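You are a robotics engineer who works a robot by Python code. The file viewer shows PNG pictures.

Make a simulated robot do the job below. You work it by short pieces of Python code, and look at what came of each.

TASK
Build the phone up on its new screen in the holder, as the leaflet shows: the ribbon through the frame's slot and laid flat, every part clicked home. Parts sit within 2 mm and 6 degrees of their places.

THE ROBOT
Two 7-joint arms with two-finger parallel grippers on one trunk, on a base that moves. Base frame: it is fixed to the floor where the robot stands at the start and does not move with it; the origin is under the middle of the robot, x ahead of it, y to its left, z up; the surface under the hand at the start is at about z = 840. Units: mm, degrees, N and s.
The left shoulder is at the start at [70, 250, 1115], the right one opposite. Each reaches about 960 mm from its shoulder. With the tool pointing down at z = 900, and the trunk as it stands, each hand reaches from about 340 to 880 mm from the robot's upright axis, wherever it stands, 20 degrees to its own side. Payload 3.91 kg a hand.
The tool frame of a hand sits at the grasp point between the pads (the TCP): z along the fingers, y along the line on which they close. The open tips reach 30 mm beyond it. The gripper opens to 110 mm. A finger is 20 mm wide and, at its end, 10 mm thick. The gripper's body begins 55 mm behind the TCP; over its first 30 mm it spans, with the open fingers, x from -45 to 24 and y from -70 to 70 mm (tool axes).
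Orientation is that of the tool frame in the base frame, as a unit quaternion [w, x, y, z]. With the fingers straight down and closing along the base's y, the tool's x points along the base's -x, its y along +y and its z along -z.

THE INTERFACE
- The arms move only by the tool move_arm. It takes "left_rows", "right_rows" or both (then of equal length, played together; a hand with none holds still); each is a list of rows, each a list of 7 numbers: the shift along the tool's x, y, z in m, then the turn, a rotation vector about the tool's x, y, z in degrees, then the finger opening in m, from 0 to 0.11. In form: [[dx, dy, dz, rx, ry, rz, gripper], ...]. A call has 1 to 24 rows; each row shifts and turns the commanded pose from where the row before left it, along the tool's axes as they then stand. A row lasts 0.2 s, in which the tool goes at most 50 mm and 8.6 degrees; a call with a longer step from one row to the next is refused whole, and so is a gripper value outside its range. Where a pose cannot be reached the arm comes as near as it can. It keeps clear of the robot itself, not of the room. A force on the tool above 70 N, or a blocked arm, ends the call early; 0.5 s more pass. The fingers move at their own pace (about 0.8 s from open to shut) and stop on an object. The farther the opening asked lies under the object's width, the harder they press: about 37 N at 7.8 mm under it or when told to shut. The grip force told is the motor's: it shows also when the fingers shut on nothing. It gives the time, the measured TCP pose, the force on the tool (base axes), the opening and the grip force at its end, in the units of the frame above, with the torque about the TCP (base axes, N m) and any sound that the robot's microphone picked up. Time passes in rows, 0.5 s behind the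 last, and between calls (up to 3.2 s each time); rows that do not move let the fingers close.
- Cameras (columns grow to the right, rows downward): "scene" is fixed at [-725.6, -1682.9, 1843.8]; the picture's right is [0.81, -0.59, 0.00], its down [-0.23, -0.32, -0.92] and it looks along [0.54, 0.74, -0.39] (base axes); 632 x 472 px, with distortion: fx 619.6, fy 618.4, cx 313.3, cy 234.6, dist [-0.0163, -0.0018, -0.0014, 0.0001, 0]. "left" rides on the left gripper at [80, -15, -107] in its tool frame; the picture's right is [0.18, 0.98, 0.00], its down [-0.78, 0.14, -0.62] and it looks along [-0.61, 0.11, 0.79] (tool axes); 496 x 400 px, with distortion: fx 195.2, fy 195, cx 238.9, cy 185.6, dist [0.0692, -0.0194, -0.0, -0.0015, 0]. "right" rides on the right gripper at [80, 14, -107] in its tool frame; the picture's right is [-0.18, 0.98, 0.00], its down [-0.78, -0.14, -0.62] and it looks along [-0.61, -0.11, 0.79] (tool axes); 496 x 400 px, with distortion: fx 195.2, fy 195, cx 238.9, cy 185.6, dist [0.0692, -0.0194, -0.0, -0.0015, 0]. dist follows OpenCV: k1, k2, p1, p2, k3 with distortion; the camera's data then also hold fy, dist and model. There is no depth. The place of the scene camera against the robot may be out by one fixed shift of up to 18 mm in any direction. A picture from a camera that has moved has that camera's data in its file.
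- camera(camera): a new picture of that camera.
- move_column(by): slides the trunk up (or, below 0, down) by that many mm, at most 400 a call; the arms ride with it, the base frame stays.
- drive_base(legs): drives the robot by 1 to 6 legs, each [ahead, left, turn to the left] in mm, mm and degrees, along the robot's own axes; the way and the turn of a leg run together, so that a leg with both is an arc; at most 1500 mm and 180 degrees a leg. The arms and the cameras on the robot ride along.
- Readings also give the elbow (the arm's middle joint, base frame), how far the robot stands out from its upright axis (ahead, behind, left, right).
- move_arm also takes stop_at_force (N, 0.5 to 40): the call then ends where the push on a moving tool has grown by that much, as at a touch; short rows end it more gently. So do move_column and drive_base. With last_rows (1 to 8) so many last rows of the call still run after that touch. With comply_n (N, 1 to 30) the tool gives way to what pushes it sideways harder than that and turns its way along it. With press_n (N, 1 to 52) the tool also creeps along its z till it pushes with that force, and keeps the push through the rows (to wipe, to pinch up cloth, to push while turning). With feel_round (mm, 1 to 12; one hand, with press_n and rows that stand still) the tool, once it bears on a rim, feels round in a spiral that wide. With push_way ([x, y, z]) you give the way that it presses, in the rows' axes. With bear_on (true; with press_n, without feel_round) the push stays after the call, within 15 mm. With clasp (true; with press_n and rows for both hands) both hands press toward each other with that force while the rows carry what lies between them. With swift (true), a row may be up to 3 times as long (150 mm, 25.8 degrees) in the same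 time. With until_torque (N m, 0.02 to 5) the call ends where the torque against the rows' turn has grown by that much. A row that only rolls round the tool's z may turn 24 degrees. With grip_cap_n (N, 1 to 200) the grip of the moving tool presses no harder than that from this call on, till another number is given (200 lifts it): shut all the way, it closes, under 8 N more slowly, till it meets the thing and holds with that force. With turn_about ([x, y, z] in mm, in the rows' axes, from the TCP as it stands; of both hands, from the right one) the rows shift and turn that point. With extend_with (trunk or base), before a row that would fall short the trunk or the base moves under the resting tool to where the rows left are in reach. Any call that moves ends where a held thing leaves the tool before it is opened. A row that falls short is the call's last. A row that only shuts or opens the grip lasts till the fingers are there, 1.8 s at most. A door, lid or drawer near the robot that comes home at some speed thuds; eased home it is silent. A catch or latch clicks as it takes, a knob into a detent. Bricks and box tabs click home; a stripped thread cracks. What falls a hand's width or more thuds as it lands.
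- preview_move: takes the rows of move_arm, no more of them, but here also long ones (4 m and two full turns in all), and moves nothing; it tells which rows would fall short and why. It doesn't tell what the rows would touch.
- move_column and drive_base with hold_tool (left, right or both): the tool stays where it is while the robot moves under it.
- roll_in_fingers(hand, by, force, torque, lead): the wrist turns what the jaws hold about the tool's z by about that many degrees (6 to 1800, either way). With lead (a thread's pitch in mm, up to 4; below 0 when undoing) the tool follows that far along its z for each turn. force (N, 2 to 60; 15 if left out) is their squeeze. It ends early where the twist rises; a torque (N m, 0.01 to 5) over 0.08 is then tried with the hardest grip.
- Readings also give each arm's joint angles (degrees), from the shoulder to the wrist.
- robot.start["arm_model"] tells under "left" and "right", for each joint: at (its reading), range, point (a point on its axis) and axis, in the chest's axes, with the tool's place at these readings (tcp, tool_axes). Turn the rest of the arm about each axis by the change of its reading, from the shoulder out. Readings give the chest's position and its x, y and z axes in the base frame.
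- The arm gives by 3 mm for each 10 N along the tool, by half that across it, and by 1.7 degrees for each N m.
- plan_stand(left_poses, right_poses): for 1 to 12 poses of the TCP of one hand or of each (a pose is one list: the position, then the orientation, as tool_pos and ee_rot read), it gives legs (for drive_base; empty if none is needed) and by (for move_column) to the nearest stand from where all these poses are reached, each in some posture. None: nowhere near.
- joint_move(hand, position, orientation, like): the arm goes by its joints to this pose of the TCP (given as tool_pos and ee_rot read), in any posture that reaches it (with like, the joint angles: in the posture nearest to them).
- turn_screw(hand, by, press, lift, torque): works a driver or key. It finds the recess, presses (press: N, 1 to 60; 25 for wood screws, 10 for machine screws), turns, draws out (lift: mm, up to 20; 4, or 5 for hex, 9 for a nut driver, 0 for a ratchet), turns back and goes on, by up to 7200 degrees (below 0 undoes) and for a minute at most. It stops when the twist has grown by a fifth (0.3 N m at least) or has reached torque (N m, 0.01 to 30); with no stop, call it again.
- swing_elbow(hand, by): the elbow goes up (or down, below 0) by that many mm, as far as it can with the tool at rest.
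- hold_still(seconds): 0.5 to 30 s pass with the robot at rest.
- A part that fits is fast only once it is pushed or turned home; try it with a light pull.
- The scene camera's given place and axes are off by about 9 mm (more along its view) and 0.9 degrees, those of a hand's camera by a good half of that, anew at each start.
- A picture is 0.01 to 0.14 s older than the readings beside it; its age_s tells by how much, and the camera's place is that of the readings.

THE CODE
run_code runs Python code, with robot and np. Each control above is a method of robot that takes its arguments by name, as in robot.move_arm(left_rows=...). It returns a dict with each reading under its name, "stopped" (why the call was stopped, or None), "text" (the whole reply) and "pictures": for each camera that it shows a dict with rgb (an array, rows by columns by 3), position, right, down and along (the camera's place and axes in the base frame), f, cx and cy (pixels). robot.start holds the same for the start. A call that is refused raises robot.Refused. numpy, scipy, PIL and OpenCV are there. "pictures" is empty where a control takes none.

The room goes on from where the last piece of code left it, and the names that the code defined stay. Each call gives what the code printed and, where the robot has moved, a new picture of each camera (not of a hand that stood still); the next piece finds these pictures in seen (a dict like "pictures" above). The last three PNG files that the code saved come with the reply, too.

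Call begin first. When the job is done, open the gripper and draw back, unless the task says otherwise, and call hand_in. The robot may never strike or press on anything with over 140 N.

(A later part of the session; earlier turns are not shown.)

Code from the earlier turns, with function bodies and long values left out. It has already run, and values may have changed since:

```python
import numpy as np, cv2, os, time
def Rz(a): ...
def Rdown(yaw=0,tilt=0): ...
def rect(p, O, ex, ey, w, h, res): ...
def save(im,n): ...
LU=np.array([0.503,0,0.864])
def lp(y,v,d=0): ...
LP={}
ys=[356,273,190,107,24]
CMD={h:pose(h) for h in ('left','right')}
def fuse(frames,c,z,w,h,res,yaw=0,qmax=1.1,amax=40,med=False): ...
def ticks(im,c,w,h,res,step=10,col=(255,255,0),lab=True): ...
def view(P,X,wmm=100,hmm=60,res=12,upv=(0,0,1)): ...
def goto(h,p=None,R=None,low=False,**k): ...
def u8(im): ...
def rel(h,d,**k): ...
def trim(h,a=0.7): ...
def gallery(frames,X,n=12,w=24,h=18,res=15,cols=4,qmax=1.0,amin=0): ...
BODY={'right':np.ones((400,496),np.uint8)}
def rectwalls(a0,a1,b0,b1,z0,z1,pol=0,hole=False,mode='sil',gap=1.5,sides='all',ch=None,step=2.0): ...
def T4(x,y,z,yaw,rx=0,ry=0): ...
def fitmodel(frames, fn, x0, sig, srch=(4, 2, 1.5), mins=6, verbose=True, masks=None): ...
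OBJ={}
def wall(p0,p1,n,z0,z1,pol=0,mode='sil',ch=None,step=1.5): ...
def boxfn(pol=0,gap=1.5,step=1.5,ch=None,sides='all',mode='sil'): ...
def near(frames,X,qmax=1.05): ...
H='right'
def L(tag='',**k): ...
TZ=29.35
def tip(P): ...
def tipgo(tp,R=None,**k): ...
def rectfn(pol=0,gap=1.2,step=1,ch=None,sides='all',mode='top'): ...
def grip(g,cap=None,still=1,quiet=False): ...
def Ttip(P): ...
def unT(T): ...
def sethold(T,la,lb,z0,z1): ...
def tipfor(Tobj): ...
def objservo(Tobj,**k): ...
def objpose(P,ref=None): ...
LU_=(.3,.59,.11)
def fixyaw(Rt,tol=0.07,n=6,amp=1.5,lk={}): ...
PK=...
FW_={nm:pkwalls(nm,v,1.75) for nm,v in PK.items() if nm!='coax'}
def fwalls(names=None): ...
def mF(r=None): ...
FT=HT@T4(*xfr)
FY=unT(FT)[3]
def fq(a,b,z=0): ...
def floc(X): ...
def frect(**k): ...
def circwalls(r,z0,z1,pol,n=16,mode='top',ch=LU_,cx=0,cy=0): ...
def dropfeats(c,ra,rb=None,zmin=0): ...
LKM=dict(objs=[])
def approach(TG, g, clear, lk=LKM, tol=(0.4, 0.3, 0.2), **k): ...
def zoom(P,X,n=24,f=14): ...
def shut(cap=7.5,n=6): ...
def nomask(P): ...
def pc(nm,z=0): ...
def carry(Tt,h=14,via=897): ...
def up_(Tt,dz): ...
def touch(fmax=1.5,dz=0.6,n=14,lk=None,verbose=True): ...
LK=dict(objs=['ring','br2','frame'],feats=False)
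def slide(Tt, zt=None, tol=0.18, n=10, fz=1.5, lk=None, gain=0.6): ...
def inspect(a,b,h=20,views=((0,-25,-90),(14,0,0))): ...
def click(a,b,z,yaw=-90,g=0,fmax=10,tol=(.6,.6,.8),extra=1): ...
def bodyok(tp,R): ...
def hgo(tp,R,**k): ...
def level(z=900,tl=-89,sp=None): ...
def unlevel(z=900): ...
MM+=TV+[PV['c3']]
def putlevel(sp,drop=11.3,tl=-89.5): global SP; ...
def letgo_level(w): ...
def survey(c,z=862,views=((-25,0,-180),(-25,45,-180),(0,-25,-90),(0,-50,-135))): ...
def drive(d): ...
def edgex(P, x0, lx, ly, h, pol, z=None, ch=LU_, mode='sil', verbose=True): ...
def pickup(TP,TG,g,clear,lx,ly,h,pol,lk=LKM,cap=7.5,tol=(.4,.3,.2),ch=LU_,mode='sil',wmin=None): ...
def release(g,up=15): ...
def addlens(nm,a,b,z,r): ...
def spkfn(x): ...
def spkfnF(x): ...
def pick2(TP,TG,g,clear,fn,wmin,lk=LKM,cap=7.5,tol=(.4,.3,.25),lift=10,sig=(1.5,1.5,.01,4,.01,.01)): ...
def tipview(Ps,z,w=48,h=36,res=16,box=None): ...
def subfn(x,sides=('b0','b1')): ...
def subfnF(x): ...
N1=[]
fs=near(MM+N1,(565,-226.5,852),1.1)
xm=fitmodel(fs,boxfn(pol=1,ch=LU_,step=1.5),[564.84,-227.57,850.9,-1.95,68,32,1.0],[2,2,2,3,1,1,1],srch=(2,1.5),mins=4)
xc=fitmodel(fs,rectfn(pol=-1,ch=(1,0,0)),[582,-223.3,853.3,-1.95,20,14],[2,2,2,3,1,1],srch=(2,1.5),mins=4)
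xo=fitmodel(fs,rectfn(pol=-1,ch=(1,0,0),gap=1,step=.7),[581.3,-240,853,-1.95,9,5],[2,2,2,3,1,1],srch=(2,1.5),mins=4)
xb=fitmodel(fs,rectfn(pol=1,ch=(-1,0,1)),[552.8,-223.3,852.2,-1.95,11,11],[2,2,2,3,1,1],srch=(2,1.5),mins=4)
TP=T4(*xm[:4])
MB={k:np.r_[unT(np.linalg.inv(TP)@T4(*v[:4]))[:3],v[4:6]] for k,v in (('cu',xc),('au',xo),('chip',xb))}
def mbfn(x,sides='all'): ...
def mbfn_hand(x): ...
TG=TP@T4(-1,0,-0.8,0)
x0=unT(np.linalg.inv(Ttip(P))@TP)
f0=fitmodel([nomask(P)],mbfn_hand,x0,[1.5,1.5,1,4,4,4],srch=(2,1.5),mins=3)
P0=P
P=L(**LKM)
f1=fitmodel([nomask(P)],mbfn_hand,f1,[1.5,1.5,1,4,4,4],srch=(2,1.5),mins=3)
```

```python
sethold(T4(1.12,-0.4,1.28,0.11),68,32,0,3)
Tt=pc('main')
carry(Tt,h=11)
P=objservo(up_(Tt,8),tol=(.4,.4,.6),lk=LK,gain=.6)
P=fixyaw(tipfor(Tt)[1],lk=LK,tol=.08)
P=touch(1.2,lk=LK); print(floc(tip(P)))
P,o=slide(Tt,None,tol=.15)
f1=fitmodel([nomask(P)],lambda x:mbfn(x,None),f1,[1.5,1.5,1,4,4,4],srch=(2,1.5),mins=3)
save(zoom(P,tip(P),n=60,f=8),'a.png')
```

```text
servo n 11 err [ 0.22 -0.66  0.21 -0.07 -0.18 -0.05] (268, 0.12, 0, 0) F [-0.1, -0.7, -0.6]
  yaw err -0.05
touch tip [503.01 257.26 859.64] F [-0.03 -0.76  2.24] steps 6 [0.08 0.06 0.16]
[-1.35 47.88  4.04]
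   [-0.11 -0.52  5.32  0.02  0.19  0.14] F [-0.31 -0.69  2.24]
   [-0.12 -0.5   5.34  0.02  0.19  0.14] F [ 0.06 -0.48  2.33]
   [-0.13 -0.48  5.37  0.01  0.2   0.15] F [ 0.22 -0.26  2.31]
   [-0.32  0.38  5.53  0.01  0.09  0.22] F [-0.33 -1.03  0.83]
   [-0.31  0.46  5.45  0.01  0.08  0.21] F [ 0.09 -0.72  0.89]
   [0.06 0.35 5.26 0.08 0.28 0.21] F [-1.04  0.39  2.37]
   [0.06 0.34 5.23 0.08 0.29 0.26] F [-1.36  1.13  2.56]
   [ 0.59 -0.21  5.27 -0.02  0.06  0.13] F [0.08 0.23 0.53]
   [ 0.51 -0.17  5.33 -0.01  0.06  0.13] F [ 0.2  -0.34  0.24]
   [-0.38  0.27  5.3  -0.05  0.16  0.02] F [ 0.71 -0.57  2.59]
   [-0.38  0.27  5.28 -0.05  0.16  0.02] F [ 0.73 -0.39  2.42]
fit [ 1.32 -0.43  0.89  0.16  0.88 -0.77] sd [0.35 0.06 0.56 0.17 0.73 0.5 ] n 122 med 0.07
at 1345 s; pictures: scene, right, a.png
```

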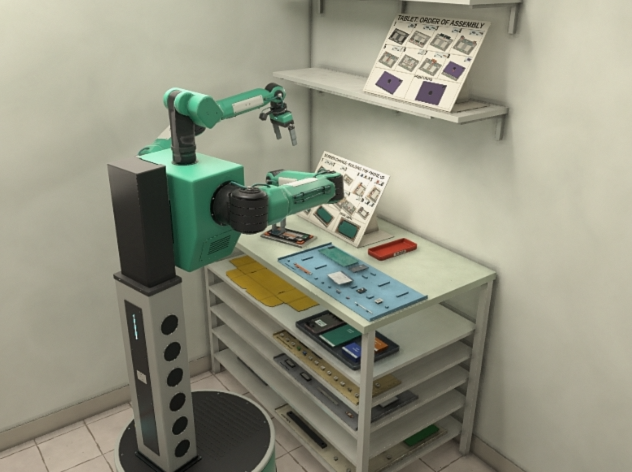

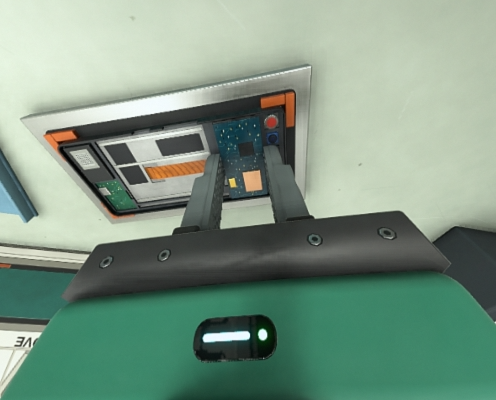

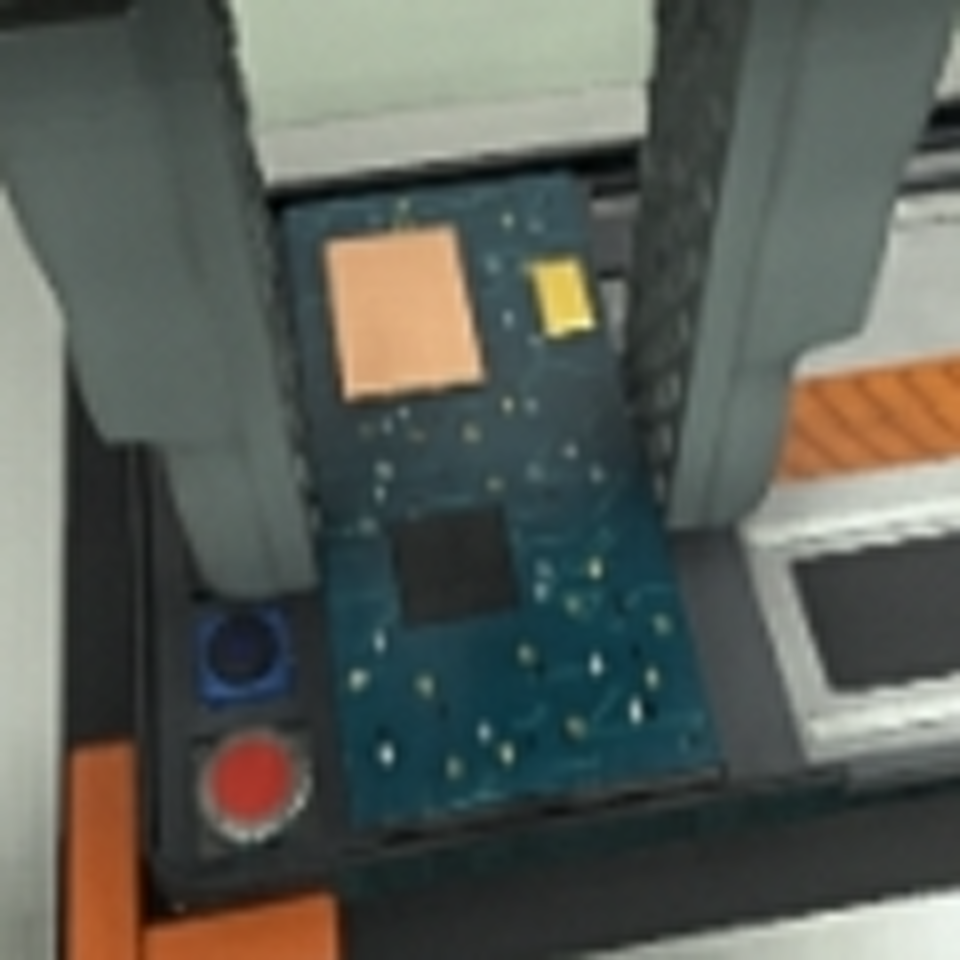

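```python
P,o=slide(Tt,None,tol=.16,n=16,gain=.4,fz=1.3)
if np.abs(o[:2]).max()<0.2 and abs(o[3])<0.15:
    release(36)
    V=inspect(0,48,views=((0,-20,-90),(14,0,0)))
    def mbF(x):
        W,T=mbfn(x,None); return W,FT@T
    x=fitmodel([dict(v,mask=BODY[H]) for v in V],mbF,[-0.11,48,0,0,0,0],[2,2,2,4,4,4],srch=(3,1.5),mins=3)
    save(np.hstack([u8(view(v,fq(0,48,2),88,70,9)) for v in V]),'a.png')
```

```text
[-0.38  0.27  5.28 -0.05  0.16  0.03] F [ 0.73 -0.39  2.42]
   [-0.2   0.35  5.52 -0.01  0.07  0.13] F [-0.08 -0.3   0.41]
   [-0.19 -0.16  5.59  0.02  0.16  0.14] F [0.02 0.36 0.13]
   [ 0.21 -0.39  4.98  0.    0.19  0.14] F [-0.22 -0.32  2.12]
   [ 0.21 -0.36  5.02  0.    0.19  0.14] F [ 0.13 -0.32  2.7 ]
   [-0.31 -0.24  5.38  0.02  0.17  0.11] F [0.45 0.25 0.8 ]
   [ 0.06 -0.31  5.27  0.    0.09  0.14] F [-0.06 -0.03  0.47]
   [ 0.03 -0.23  5.39 -0.01  0.1   0.16] F [-0.13 -0.12  0.52]
   [ 0.2  -0.18  5.21 -0.    0.16  0.15] F [-0.27 -0.53  2.68]
   [ 0.2  -0.17  5.22 -0.    0.16  0.15] F [-0.22 -0.47  2.29]
   [ 0.35 -0.09  5.34  0.02  0.03  0.25] F [-1.27 -0.67  0.74]
   [ 0.36 -0.07  5.35  0.02  0.03  0.24] F [-0.76 -0.77  0.82]
   [ 0.37 -0.08  5.33  0.02  0.04  0.24] F [-0.64 -0.93  0.73]
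   [-0.7   0.88  5.78  0.03  0.14  0.17] F [ 0.29 -0.11  0.21]
   [-0.07  0.59  5.23  0.03  0.28  0.21] F [-0.49  0.65  2.06]
   [ 0.06 -0.22  4.95 -0.02  0.09  0.13] F [-0.22  0.84  1.13]
   [ 0.06 -0.22  4.95 -0.02  0.08  0.13] F [-0.55  0.51  0.48]
at 1363 s; pictures: scene
```

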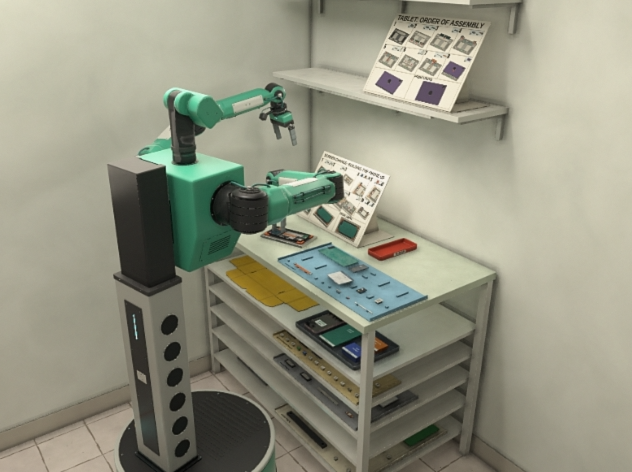

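```python
def slide2(Tt,la,lb,tol=0.2,n=25,fz=1.3,gain=.45,lk=None,zt=None,fmin=0.3):
    lk=dict(LK if lk is None else lk)
    if zt is not None: lk['ztip']=zt
    log=[]
    for k in range(n+1):
        P=L(**lk); o=objpose(P,Tt); f=mF(); w=abs(np.radians(o[3]))
        ea=abs(o[0])+w*lb/2; eb=abs(o[1])+w*la/2; log.append(np.r_[o[:4],f[2]])
        if max(ea,eb)<tol and f[2]>fmin or k==n: break
        d=Tt[:3,:3]@np.r_[np.clip(-o[:2]*gain,-.4,.4),0]; d[2]=np.clip((f[2]-fz)*0.15,-.3,.3)
        p0,R0_=CMD[H]; R1=Rz(-o[3]*0.35 if abs(o[3])>0.05 else 0)@R0_
        goto(H,p0+d,R1,low=True,quiet=True,still=4)
    print('slide n',len(log)); print(np.array(log[-4:]))
    return P,o,max(ea,eb)<tol
P,o,ok=slide2(Tt,68,32,tol=.22)
if ok:
    release(36)
    V=inspect(0,48,views=((0,-20,-90),(14,0,0)))
    def mbF(x):
        W,T=mbfn(x,None); return W,FT@T
    x=fitmodel([dict(v,mask=BODY[H]) for v in V],mbF,[-0.11,48,0,0,0,0],[2,2,2,4,4,4],srch=(3,1.5),mins=3)
    save(np.hstack([u8(view(v,fq(0,48,2),88,70,9)) for v in V]),'a.png')
```

```text
slide n 16
[[-0.29  0.15  5.62 -0.    0.59]
 [-0.31  0.18  5.6   0.01  0.41]
 [-0.31  0.18  5.59  0.01  0.51]
 [-0.16  0.16  5.49  0.04  2.4 ]]
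grip w 35.7 gf 0.1 F [0.3, -0.2, 0.9]
fit [-0.42 48.17 -0.09 -0.09  0.79  0.01] sd [0.05 0.05 0.13 0.14 0.55 0.38] n 244 med 0.18
at 1389 s; pictures: scene, right, a.png
```

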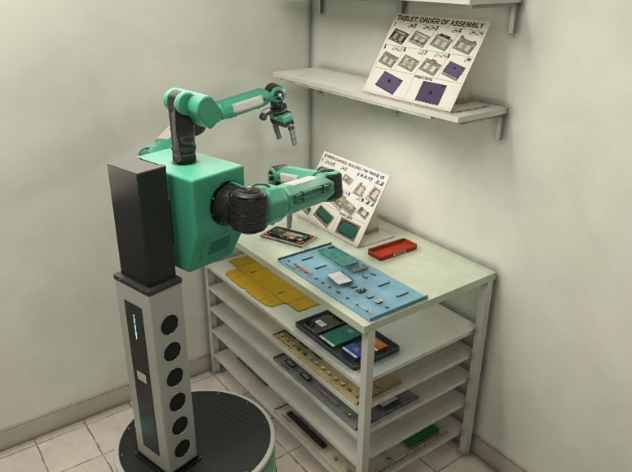

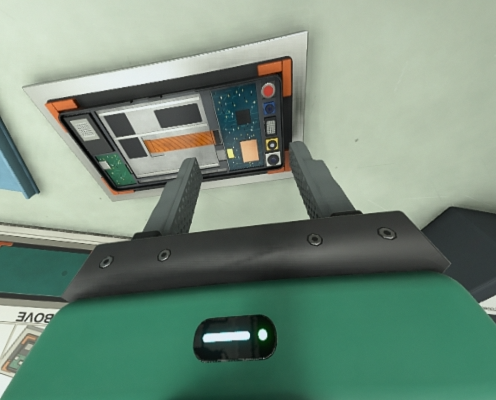

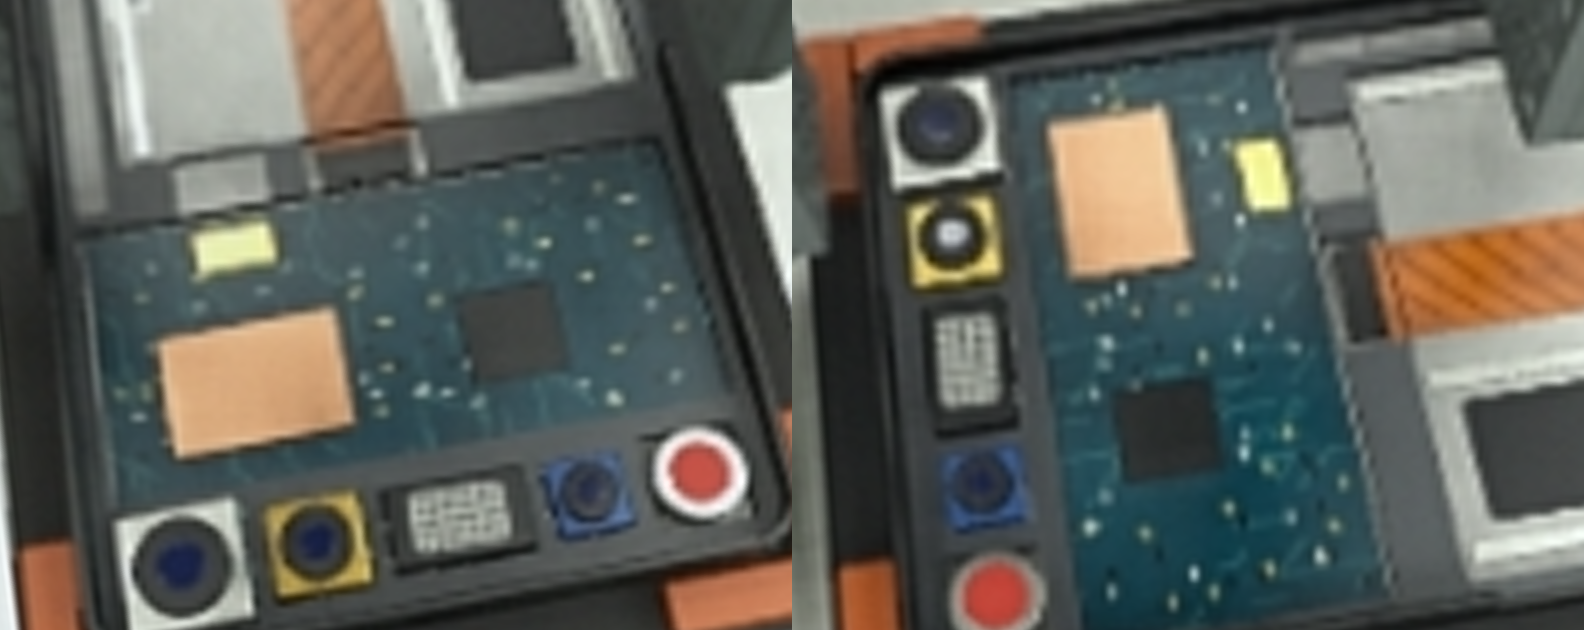

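```python
ok=click(-5,48,1.0,yaw=0,fmax=14)
```

```text
[-4.81 47.81  6.89] F [ 0.25 -0.09 -0.01]
   [-4.38 47.98  5.56] F [0.49 0.1  0.36]
   [-4.29 48.23  4.11] F [-0.07 -0.02 -0.02]
   [-4.76 47.94  2.95] F [-0.09  0.21  0.28]
   [-4.47 48.26  1.9 ] F [-0.35 -0.13  0.3 ]
   [-4.95 48.07  1.14] F [0.21 0.29 0.35]
   >> heard: snap
   [-4.6  47.78  1.16] F [-0.13 -1.02  2.85]
clicked
at 1406 s; pictures: scene, right
```

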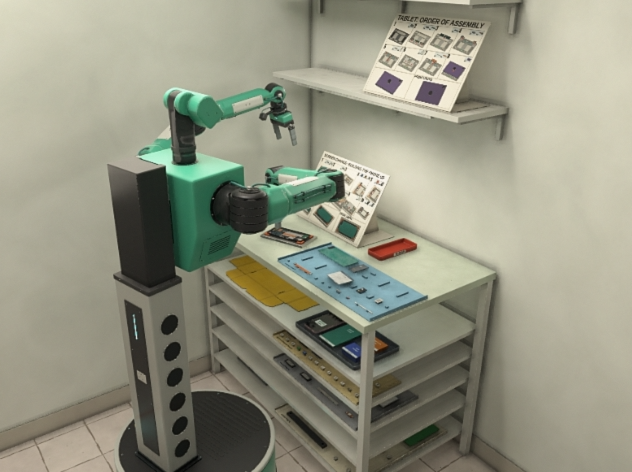

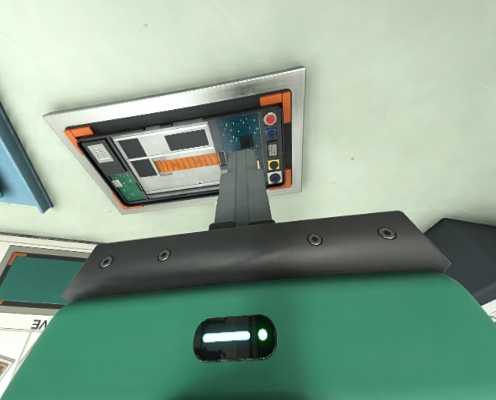

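```python
del FW_['main']; OBJ['frame']=(fwalls(),FT)
VS=[]
for a,b,h,yw in ((50,48,24,0),(50,-20,24,0),(30,-70,24,0),(0,-110,24,-90),(10,-50,24,-90),(0,10,24,-90),(20,-20,26,-45)):
    tipgo(fq(a,b,h),Rdown(FY+yw),g=100,low=True,quiet=True,still=2,step=25,astep=6); VS.append(L('insp',**LK)); print(VS[-1]['q'],VS[-1]['sd'])
trim(H,.5)
xMB=fitmodel(VS,mbF,[-0.11,48,0,0,0,0],[2,2,2,4,4,4],srch=(2,1.5),mins=3)
xSP=fitmodel(VS,spkfnF,[-18.14,-69.01,0,0,0,0],[2,2,2,4,.01,.01],srch=(2,1.5),mins=3)
xSB=fitmodel(VS,subfnF,[16.9,-69.04,0,0,0,0],[2,2,2,4,0.01,0.01],srch=(2,1.5),mins=3)
save(u8(fuse(VS,fq(0,0,0)[:2],FT[2,3]+0.8,176,86,9,yaw=FY)),'a.png')
```

```text
(301, 0.1, 0, 0) [0.07 0.07 0.14]
(276, 0.1, 0, 0) [0.05 0.07 0.12]
(295, 0.14, 0, 0) [0.05 0.06 0.16]
(148, 0.1, 0, 0) [0.1  0.07 0.2 ]
(281, 0.09, 0, 0) [0.06 0.08 0.13]
(340, 0.1, 0, 0) [0.06 0.05 0.11]
(284, 0.06, 0, 0) [0.06 0.08 0.11]
fit [-0.03 47.92 -0.33  0.01  0.54  0.14] sd [0.02 0.02 0.05 0.07 0.27 0.17] n 634 med 0.1
fit [-17.91 -68.91  -0.06   0.4    0.     0.  ] sd [0.02 0.05 0.08 0.27 0.01 0.01] n 310 med 0.08
fit [ 16.97 -68.93  -0.07   0.43  -0.     0.  ] sd [0.11 0.14 0.12 0.9  0.01 0.01] n 224 med 0.14
at 1418 s; pictures: scene, right, a.png
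```

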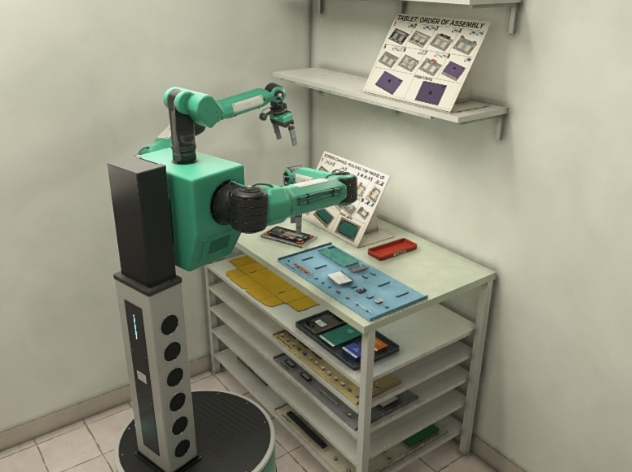

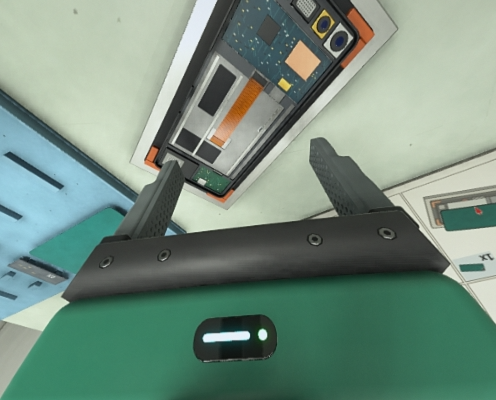

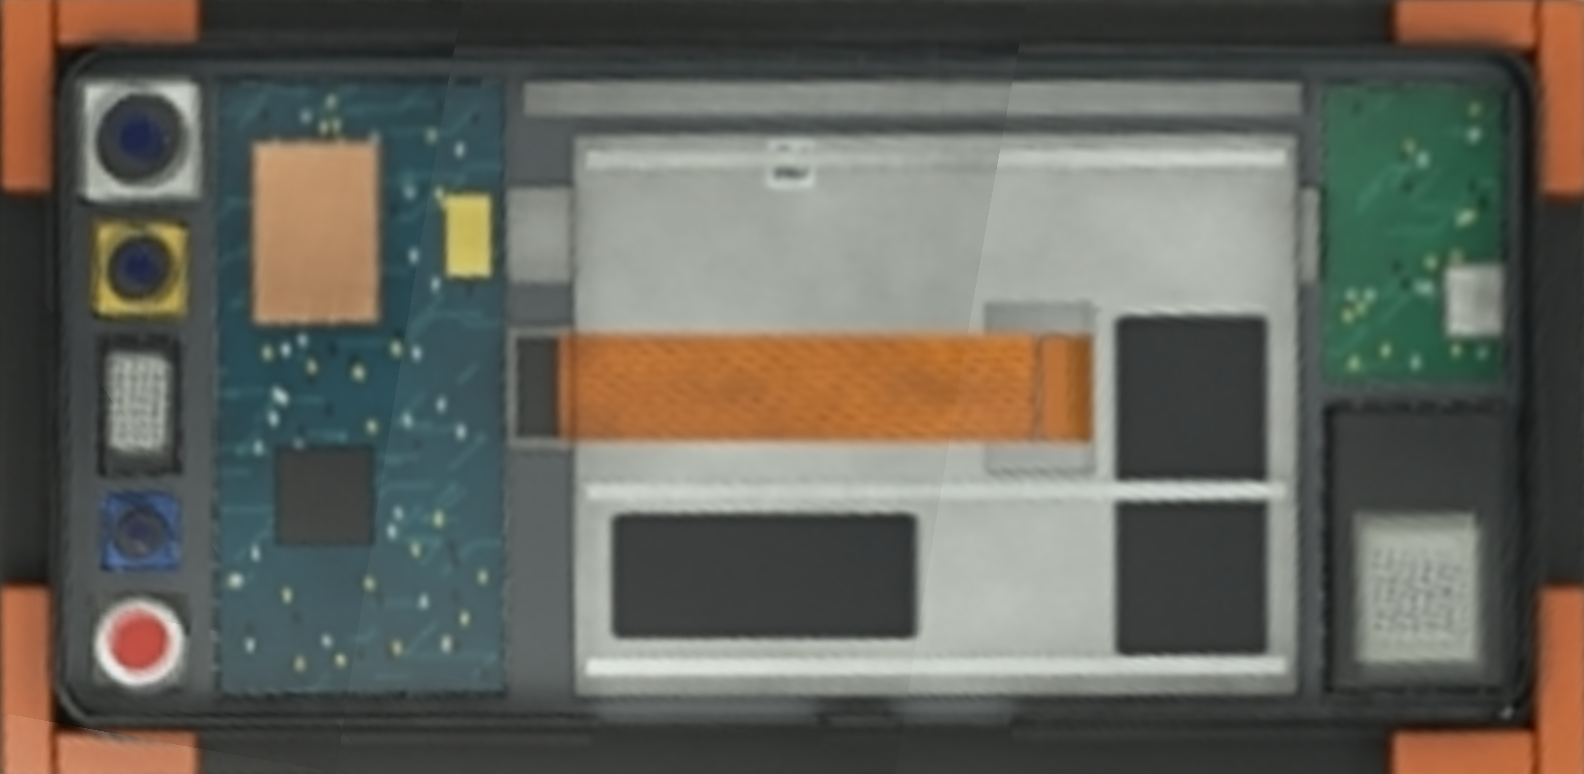

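```python
def addrect(nm,a,b,z,la,lb,pol,ch,frames=VS):
    x=fitmodel(frames,frect(pol=pol,ch=ch,gap=1,step=.8),[a,b,z,0,la,lb],[1,1,1,.01,1,1],srch=(2,1.5),mins=4)
    FW_[nm]=rectwalls(x[0]-x[4]/2,x[0]+x[4]/2,x[1]-x[5]/2,x[1]+x[5]/2,x[2],x[2],pol=pol,gap=1,step=1.5,ch=ch,mode='top'); return x
addrect('cu',16.85,53,2.4,20,14,-1,(1,0,0)); addrect('au',16.9,36.1,1,9,5,-1,(1,0,0)); addrect('grille',-23,-69,4.9,16,13,-1,LU_); addrect('usb',9.3,-75.3,2.5,8,6,-1,(1,0,0))
addrect('chip',-12.1,52,1,11,11,1,(-1,0,1))
x=fitmodel(VS,lambda x:(circwalls(x[3],0,0,-1,mode='top',ch=(1,-1,0)),FT@T4(x[0],x[1],x[2],0)),[-28.07,72.48,4.3,3.2],[2,2,2,.3],srch=(2,1.5),mins=2)
FW_['dot']=circwalls(x[3],x[2],x[2],-1,n=10,mode='top',ch=(1,-1,0),cx=x[0],cy=x[1])
OBJ['frame']=(fwalls(),FT)
save(gallery(MM,(407,-383,846),n=6,w=100,h=50,res=5.3,qmax=1.2,amin=0,cols=3),'a.png')
save(np.vstack([ticks(u8(fuse(MM,(401,-59),851.5,124,26,12)),(401,-59),124,26,12),ticks(u8(fuse(MM,(405,-383),846,124,26,12)),(405,-383),124,26,12)]),'b.png')
save(gallery(MM,(401,-59,851.5),n=6,w=120,h=56,res=4.4,qmax=1.2,amin=30,cols=3),'c.png')
```

```text
fit [16.81 52.96  2.34  0.   19.94 13.8 ] sd [0.03 0.02 0.06 0.01 0.05 0.04] n 380 med 0.08
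fit [16.79 35.95  0.95  0.    8.99  4.89] sd [0.05 0.03 0.11 0.01 0.09 0.05] n 156 med 0.1
fit [-22.95 -68.93   4.89   0.    16.03  13.05] sd [0.02 0.04 0.07 0.01 0.04 0.05] n 396 med 0.08
fit [  9.34 -75.33   2.52   0.     7.63   6.26] sd [0.04 0.07 0.12 0.01 0.08 0.08] n 196 med 0.1
fit [-12.08  51.95   1.    -0.    10.89  10.87] sd [0.02 0.03 0.07 0.01 0.05 0.05] n 240 med 0.08
fit [-28.08  72.42   3.91   3.2 ] sd [0.03 0.04 0.09 0.02] n 96 med 0.13
at 1418 s; pictures: a.png, b.png, c.png
```

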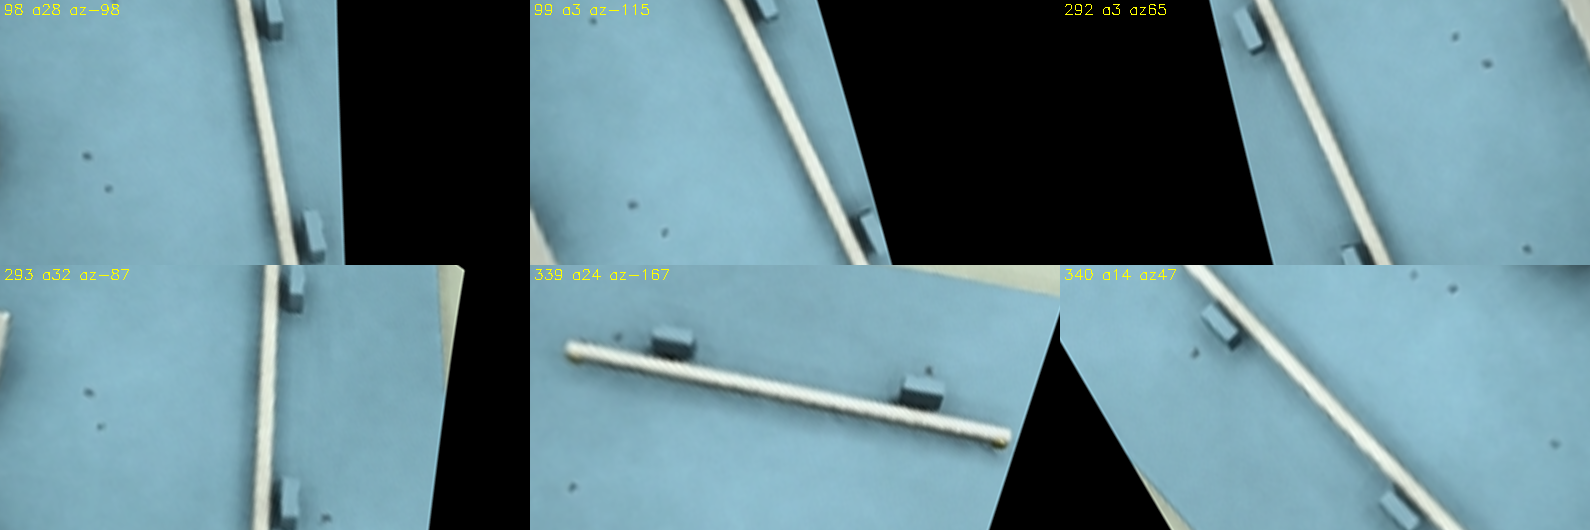

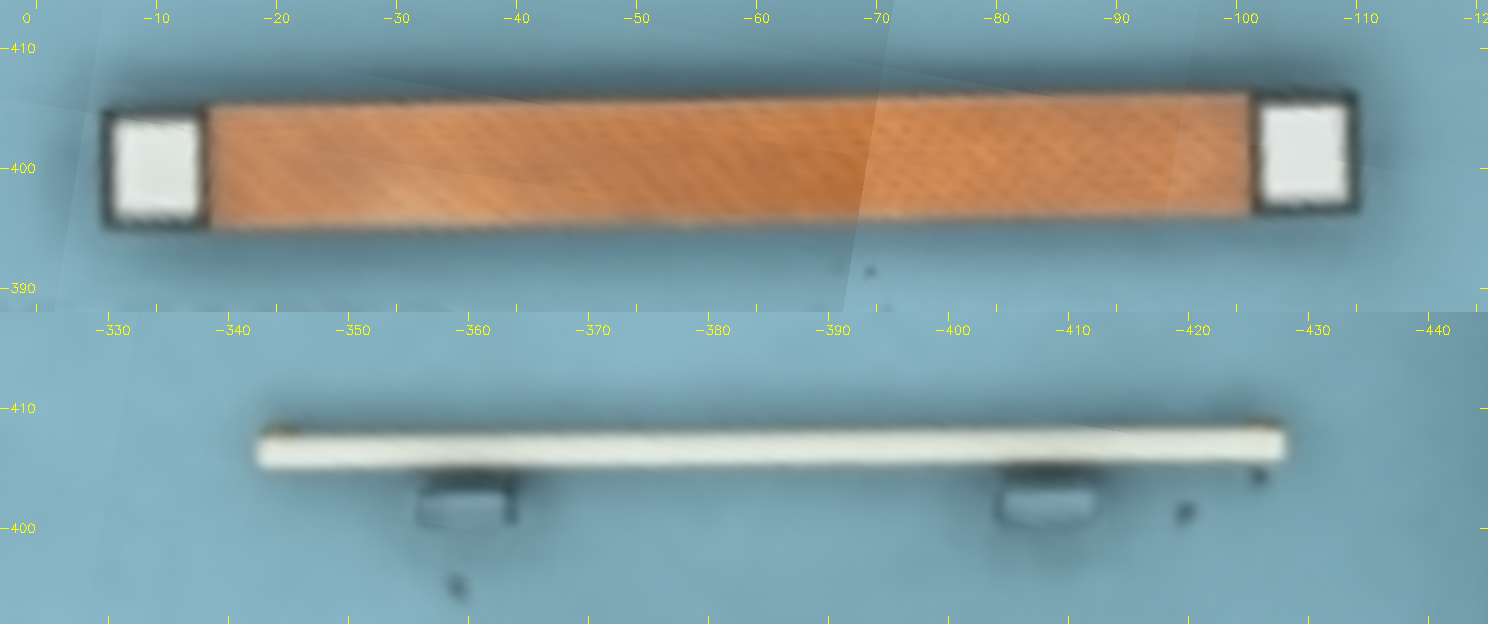

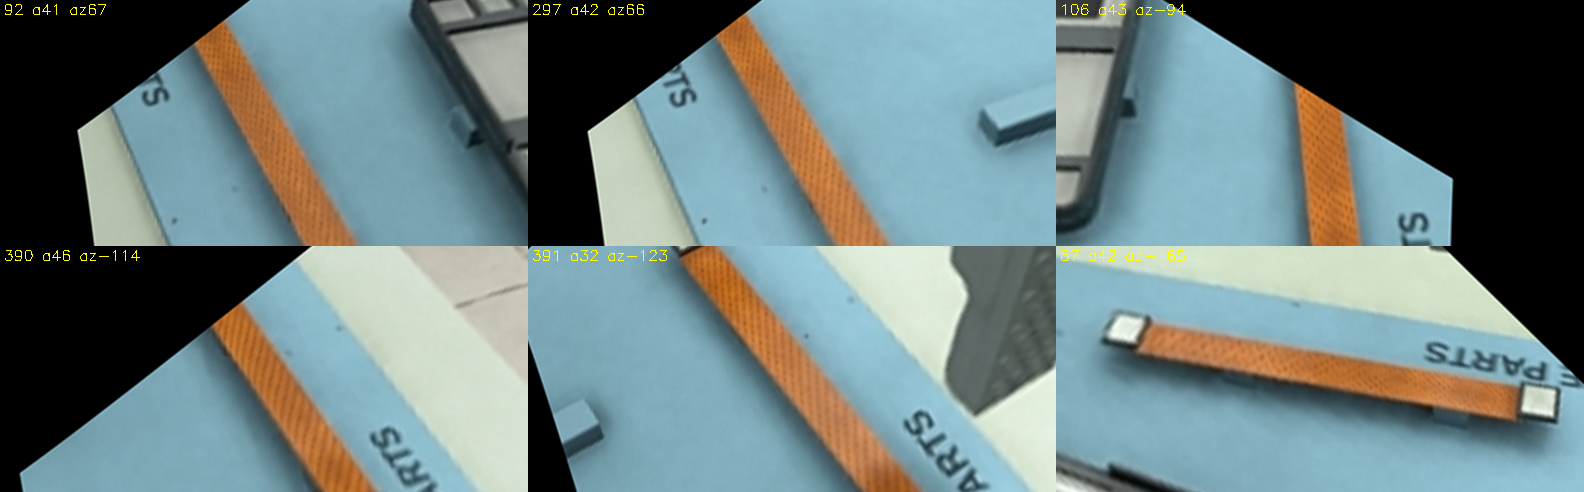

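```python
def lbig(i,y,v,y0,v0,w,h,res):
    # sub-window of a panel: y0,v0 offsets from top-left in mm
    return u8(rect(LP[i],lp(y+48-y0,v+48-v0),[0,-1,0],-LU,w,h,res))
I8=lbig(8,ys[2],140,8,22,88,60,18); I9=lbig(9,ys[3],140,4,30,88,62,18); I10=lbig(10,ys[4],140,2,12,92,76,17)
def gridov(im,s=100):
    im=im.copy()
    for u in range(0,im.shape[1],s): cv2.line(im,(u,0),(u,10),(255,0,255),1); cv2.putText(im,str(u),(u+2,22),0,.4,(255,0,255),1)
    for v in range(0,im.shape[0],s): cv2.line(im,(0,v),(10,v),(255,0,255),1); cv2.putText(im,str(v),(12,v+4),0,.4,(255,0,255),1)
    return im
save(gridov(I8),'a.png'); save(gridov(I9),'b.png'); save(gridov(I10),'c.png')
```

```text
at 1418 s; pictures: a.png, b.png, c.png
```

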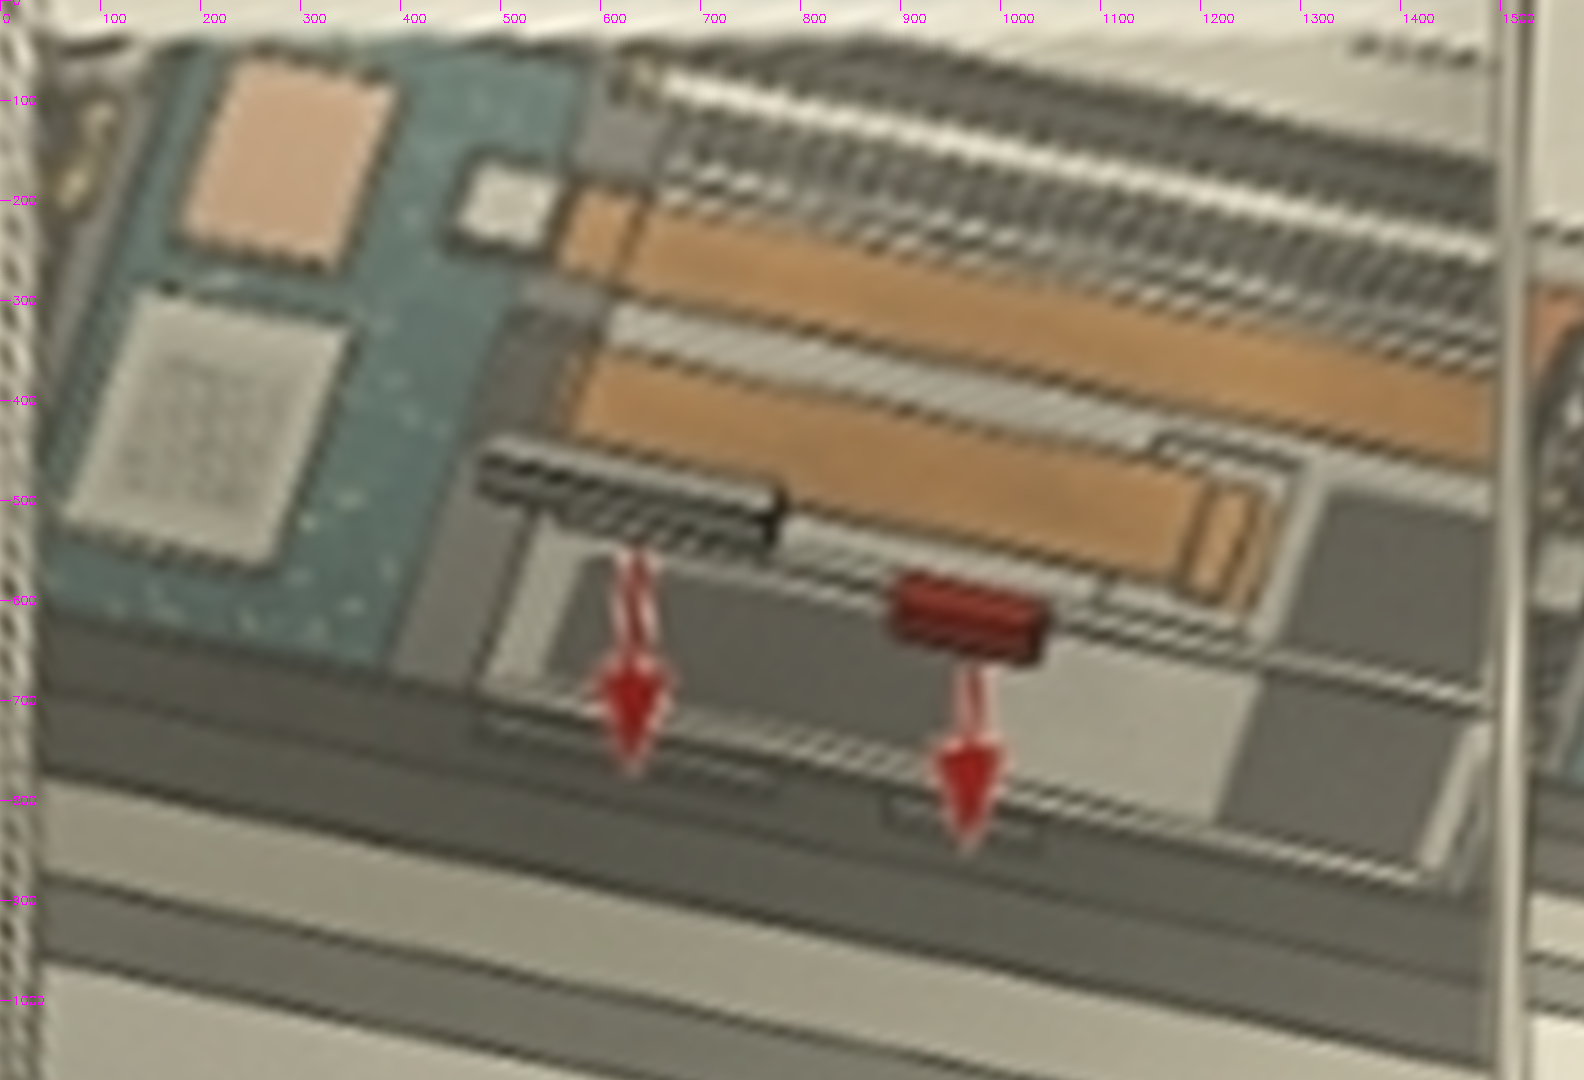

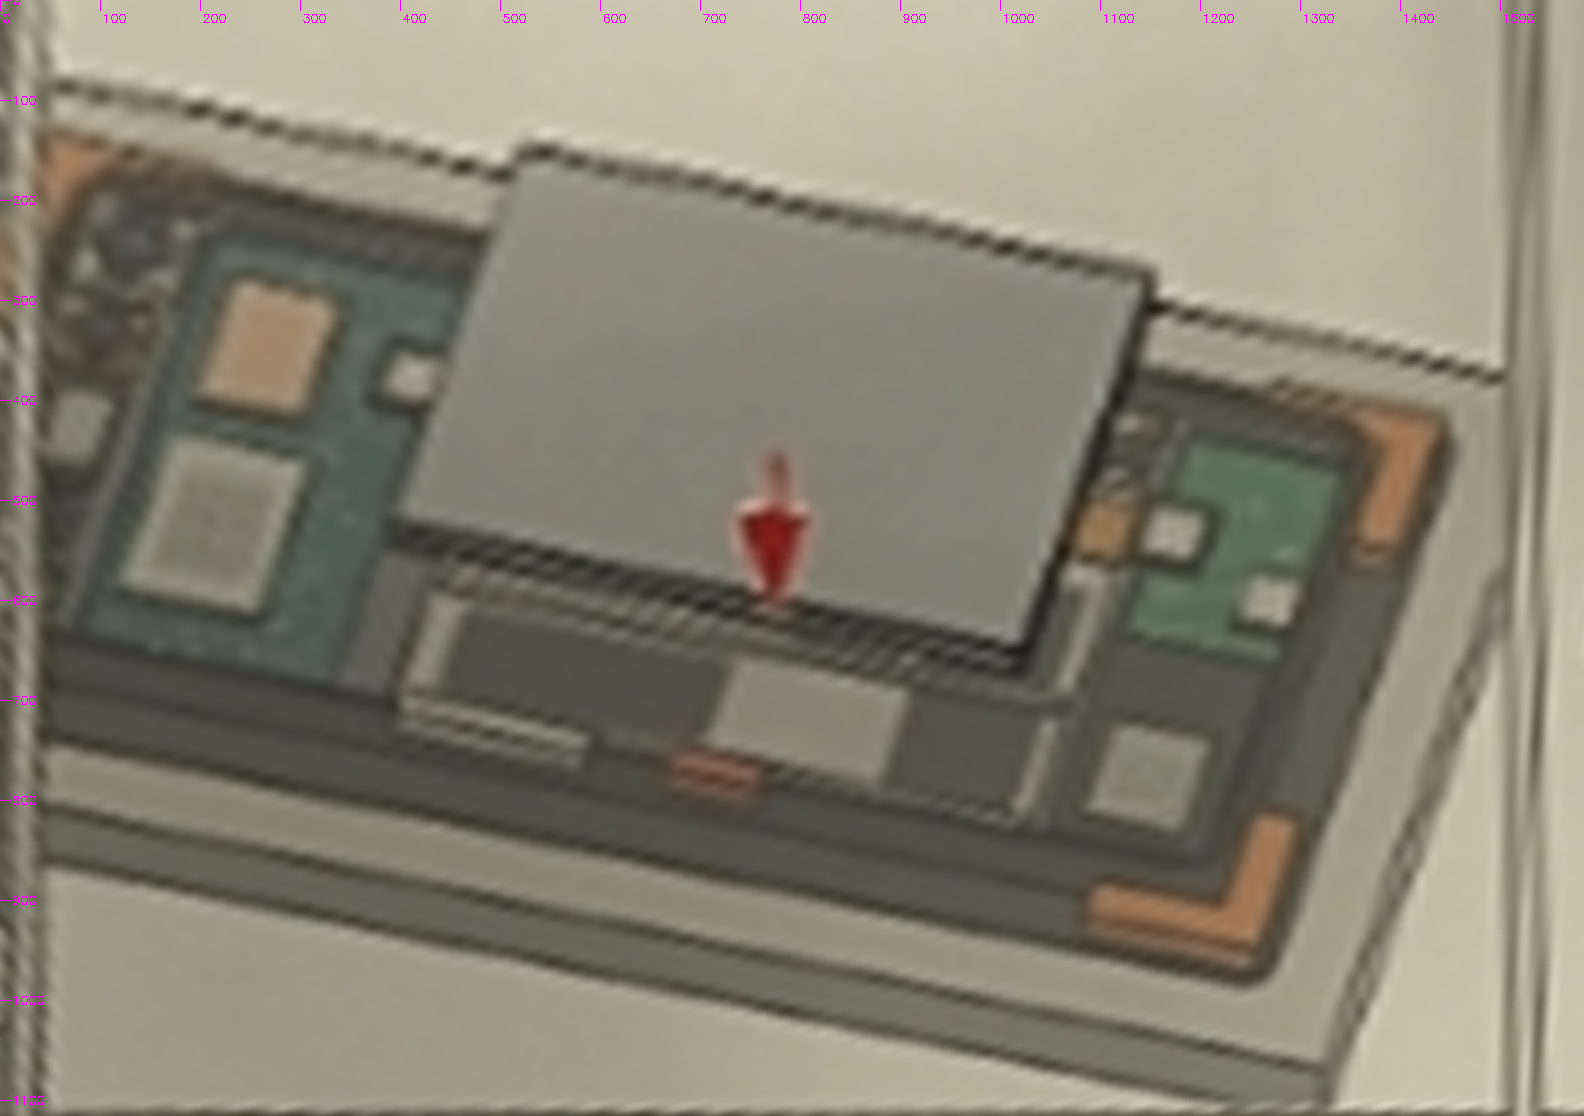

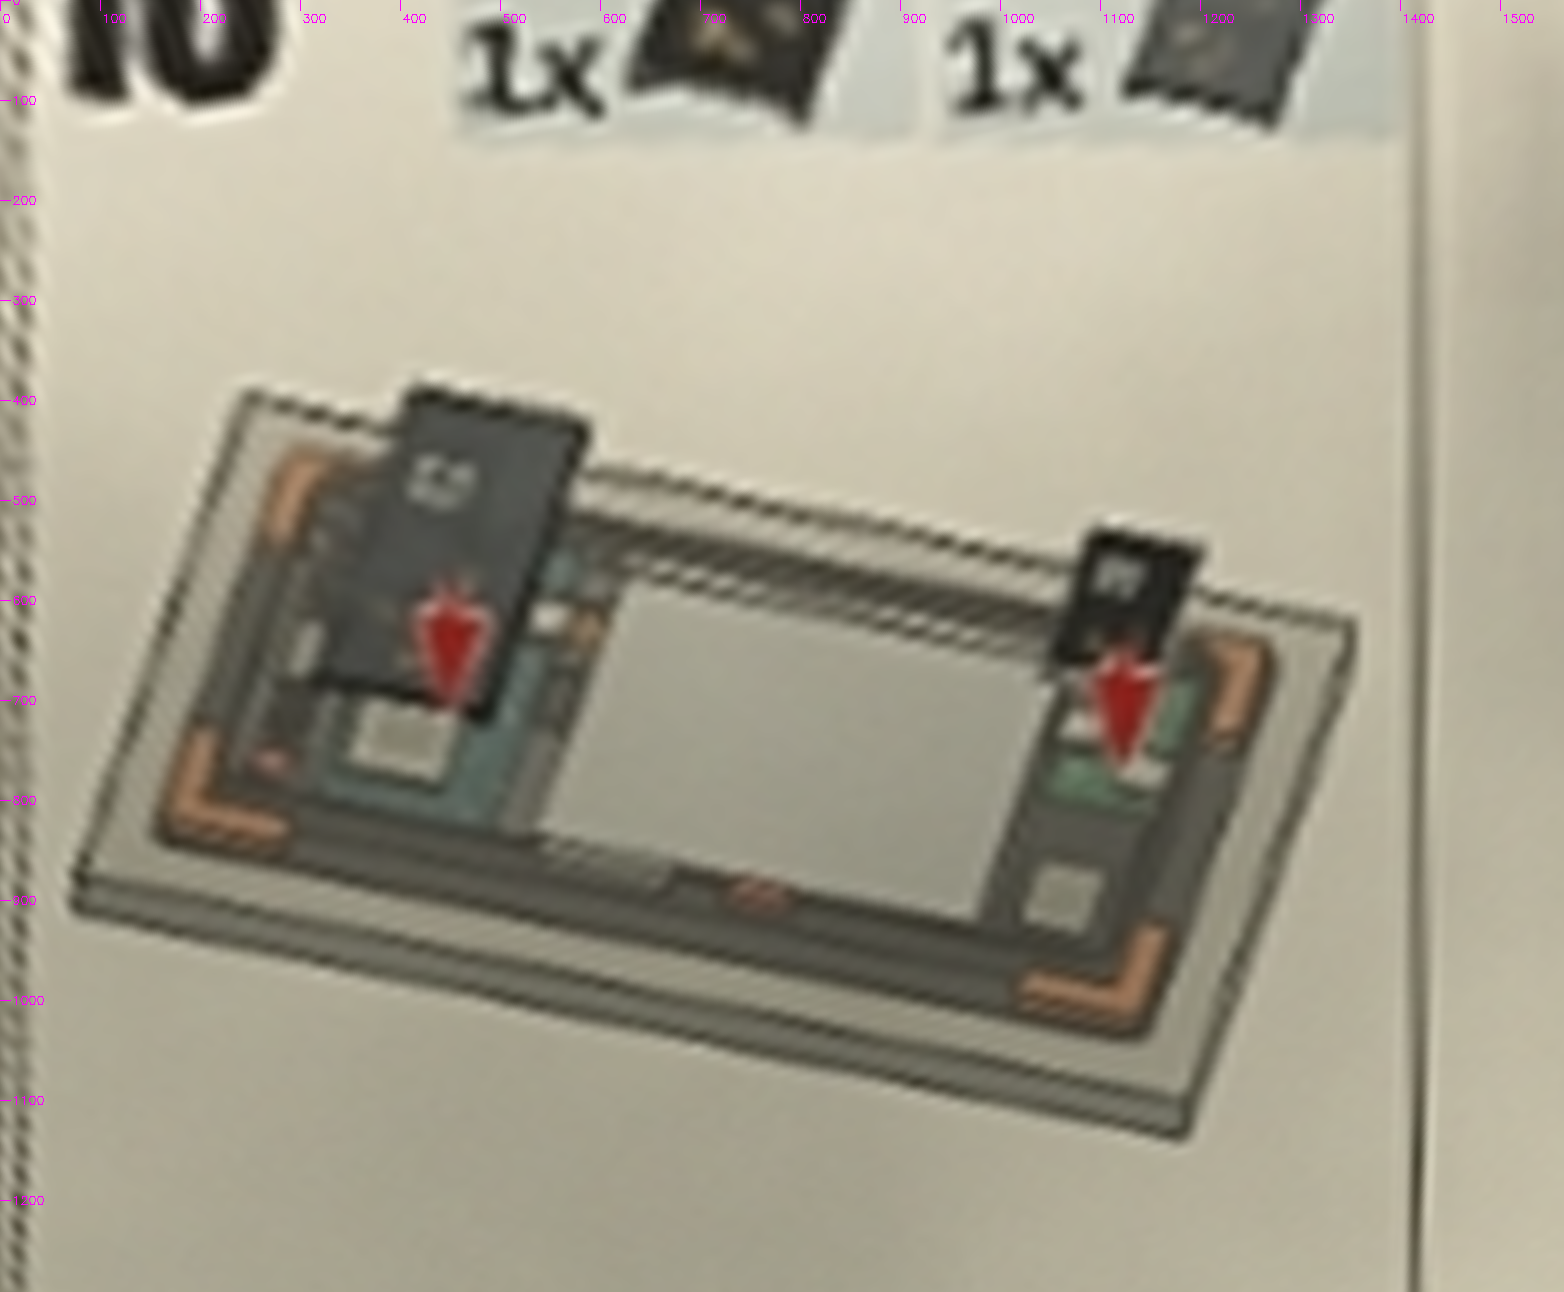

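```python
rel(H,[0,0,900-(CMD[H][0][2]-TZ)],step=12,quiet=True)
N2=[]
for tp,yw in (((401,-45,882),-90),((401,-110,880),-90),((440,-58,880),0),((420,-95,880),0),((405,-160,880),-90),((445,-285,880),0),((410,-340,880),-90),((445,-380,880),0),((500,-387,880),0),((469,-420,880),-90),((408,-425,880),-90)):
    tipgo(tp,Rdown(yw),g=100,quiet=True,still=2,step=30,astep=6); N2.append(L('m3',**LKM)); print(N2[-1]['q'],N2[-1]['sd'])
trim(H,.5)
MM=MM+N1+N2
save(gallery(MM,(400,-10,852),n=12,w=26,h=20,res=15,qmax=1.2,amin=25),'a.png')
save(gallery(MM,(469.3,-386.7,852),n=12,w=40,h=30,res=10,qmax=1.2,amin=25),'b.png')
```

```text
(0, 0, 30, 0.05) [0.06 0.06 0.11]
(0, 0, 20, 0.09) [0.05 0.06 0.11]
(0, 0, 38, 0.06) [0.04 0.04 0.07]
(0, 0, 41, 0.06) [0.04 0.05 0.05]
(0, 0, 23, 0.06) [0.05 0.05 0.14]
(0, 0, 44, 0.12) [0.05 0.04 0.07]
(0, 0, 38, 0.08) [0.05 0.05 0.11]
(0, 0, 31, 0.08) [0.06 0.04 0.1 ]
(0, 0, 35, 0.06) [0.05 0.04 0.1 ]
(0, 0, 19, 0.1) [0.06 0.06 0.16]
(0, 0, 23, 0.12) [0.06 0.05 0.13]
at 1449 s; pictures: scene, right, a.png, b.png
```

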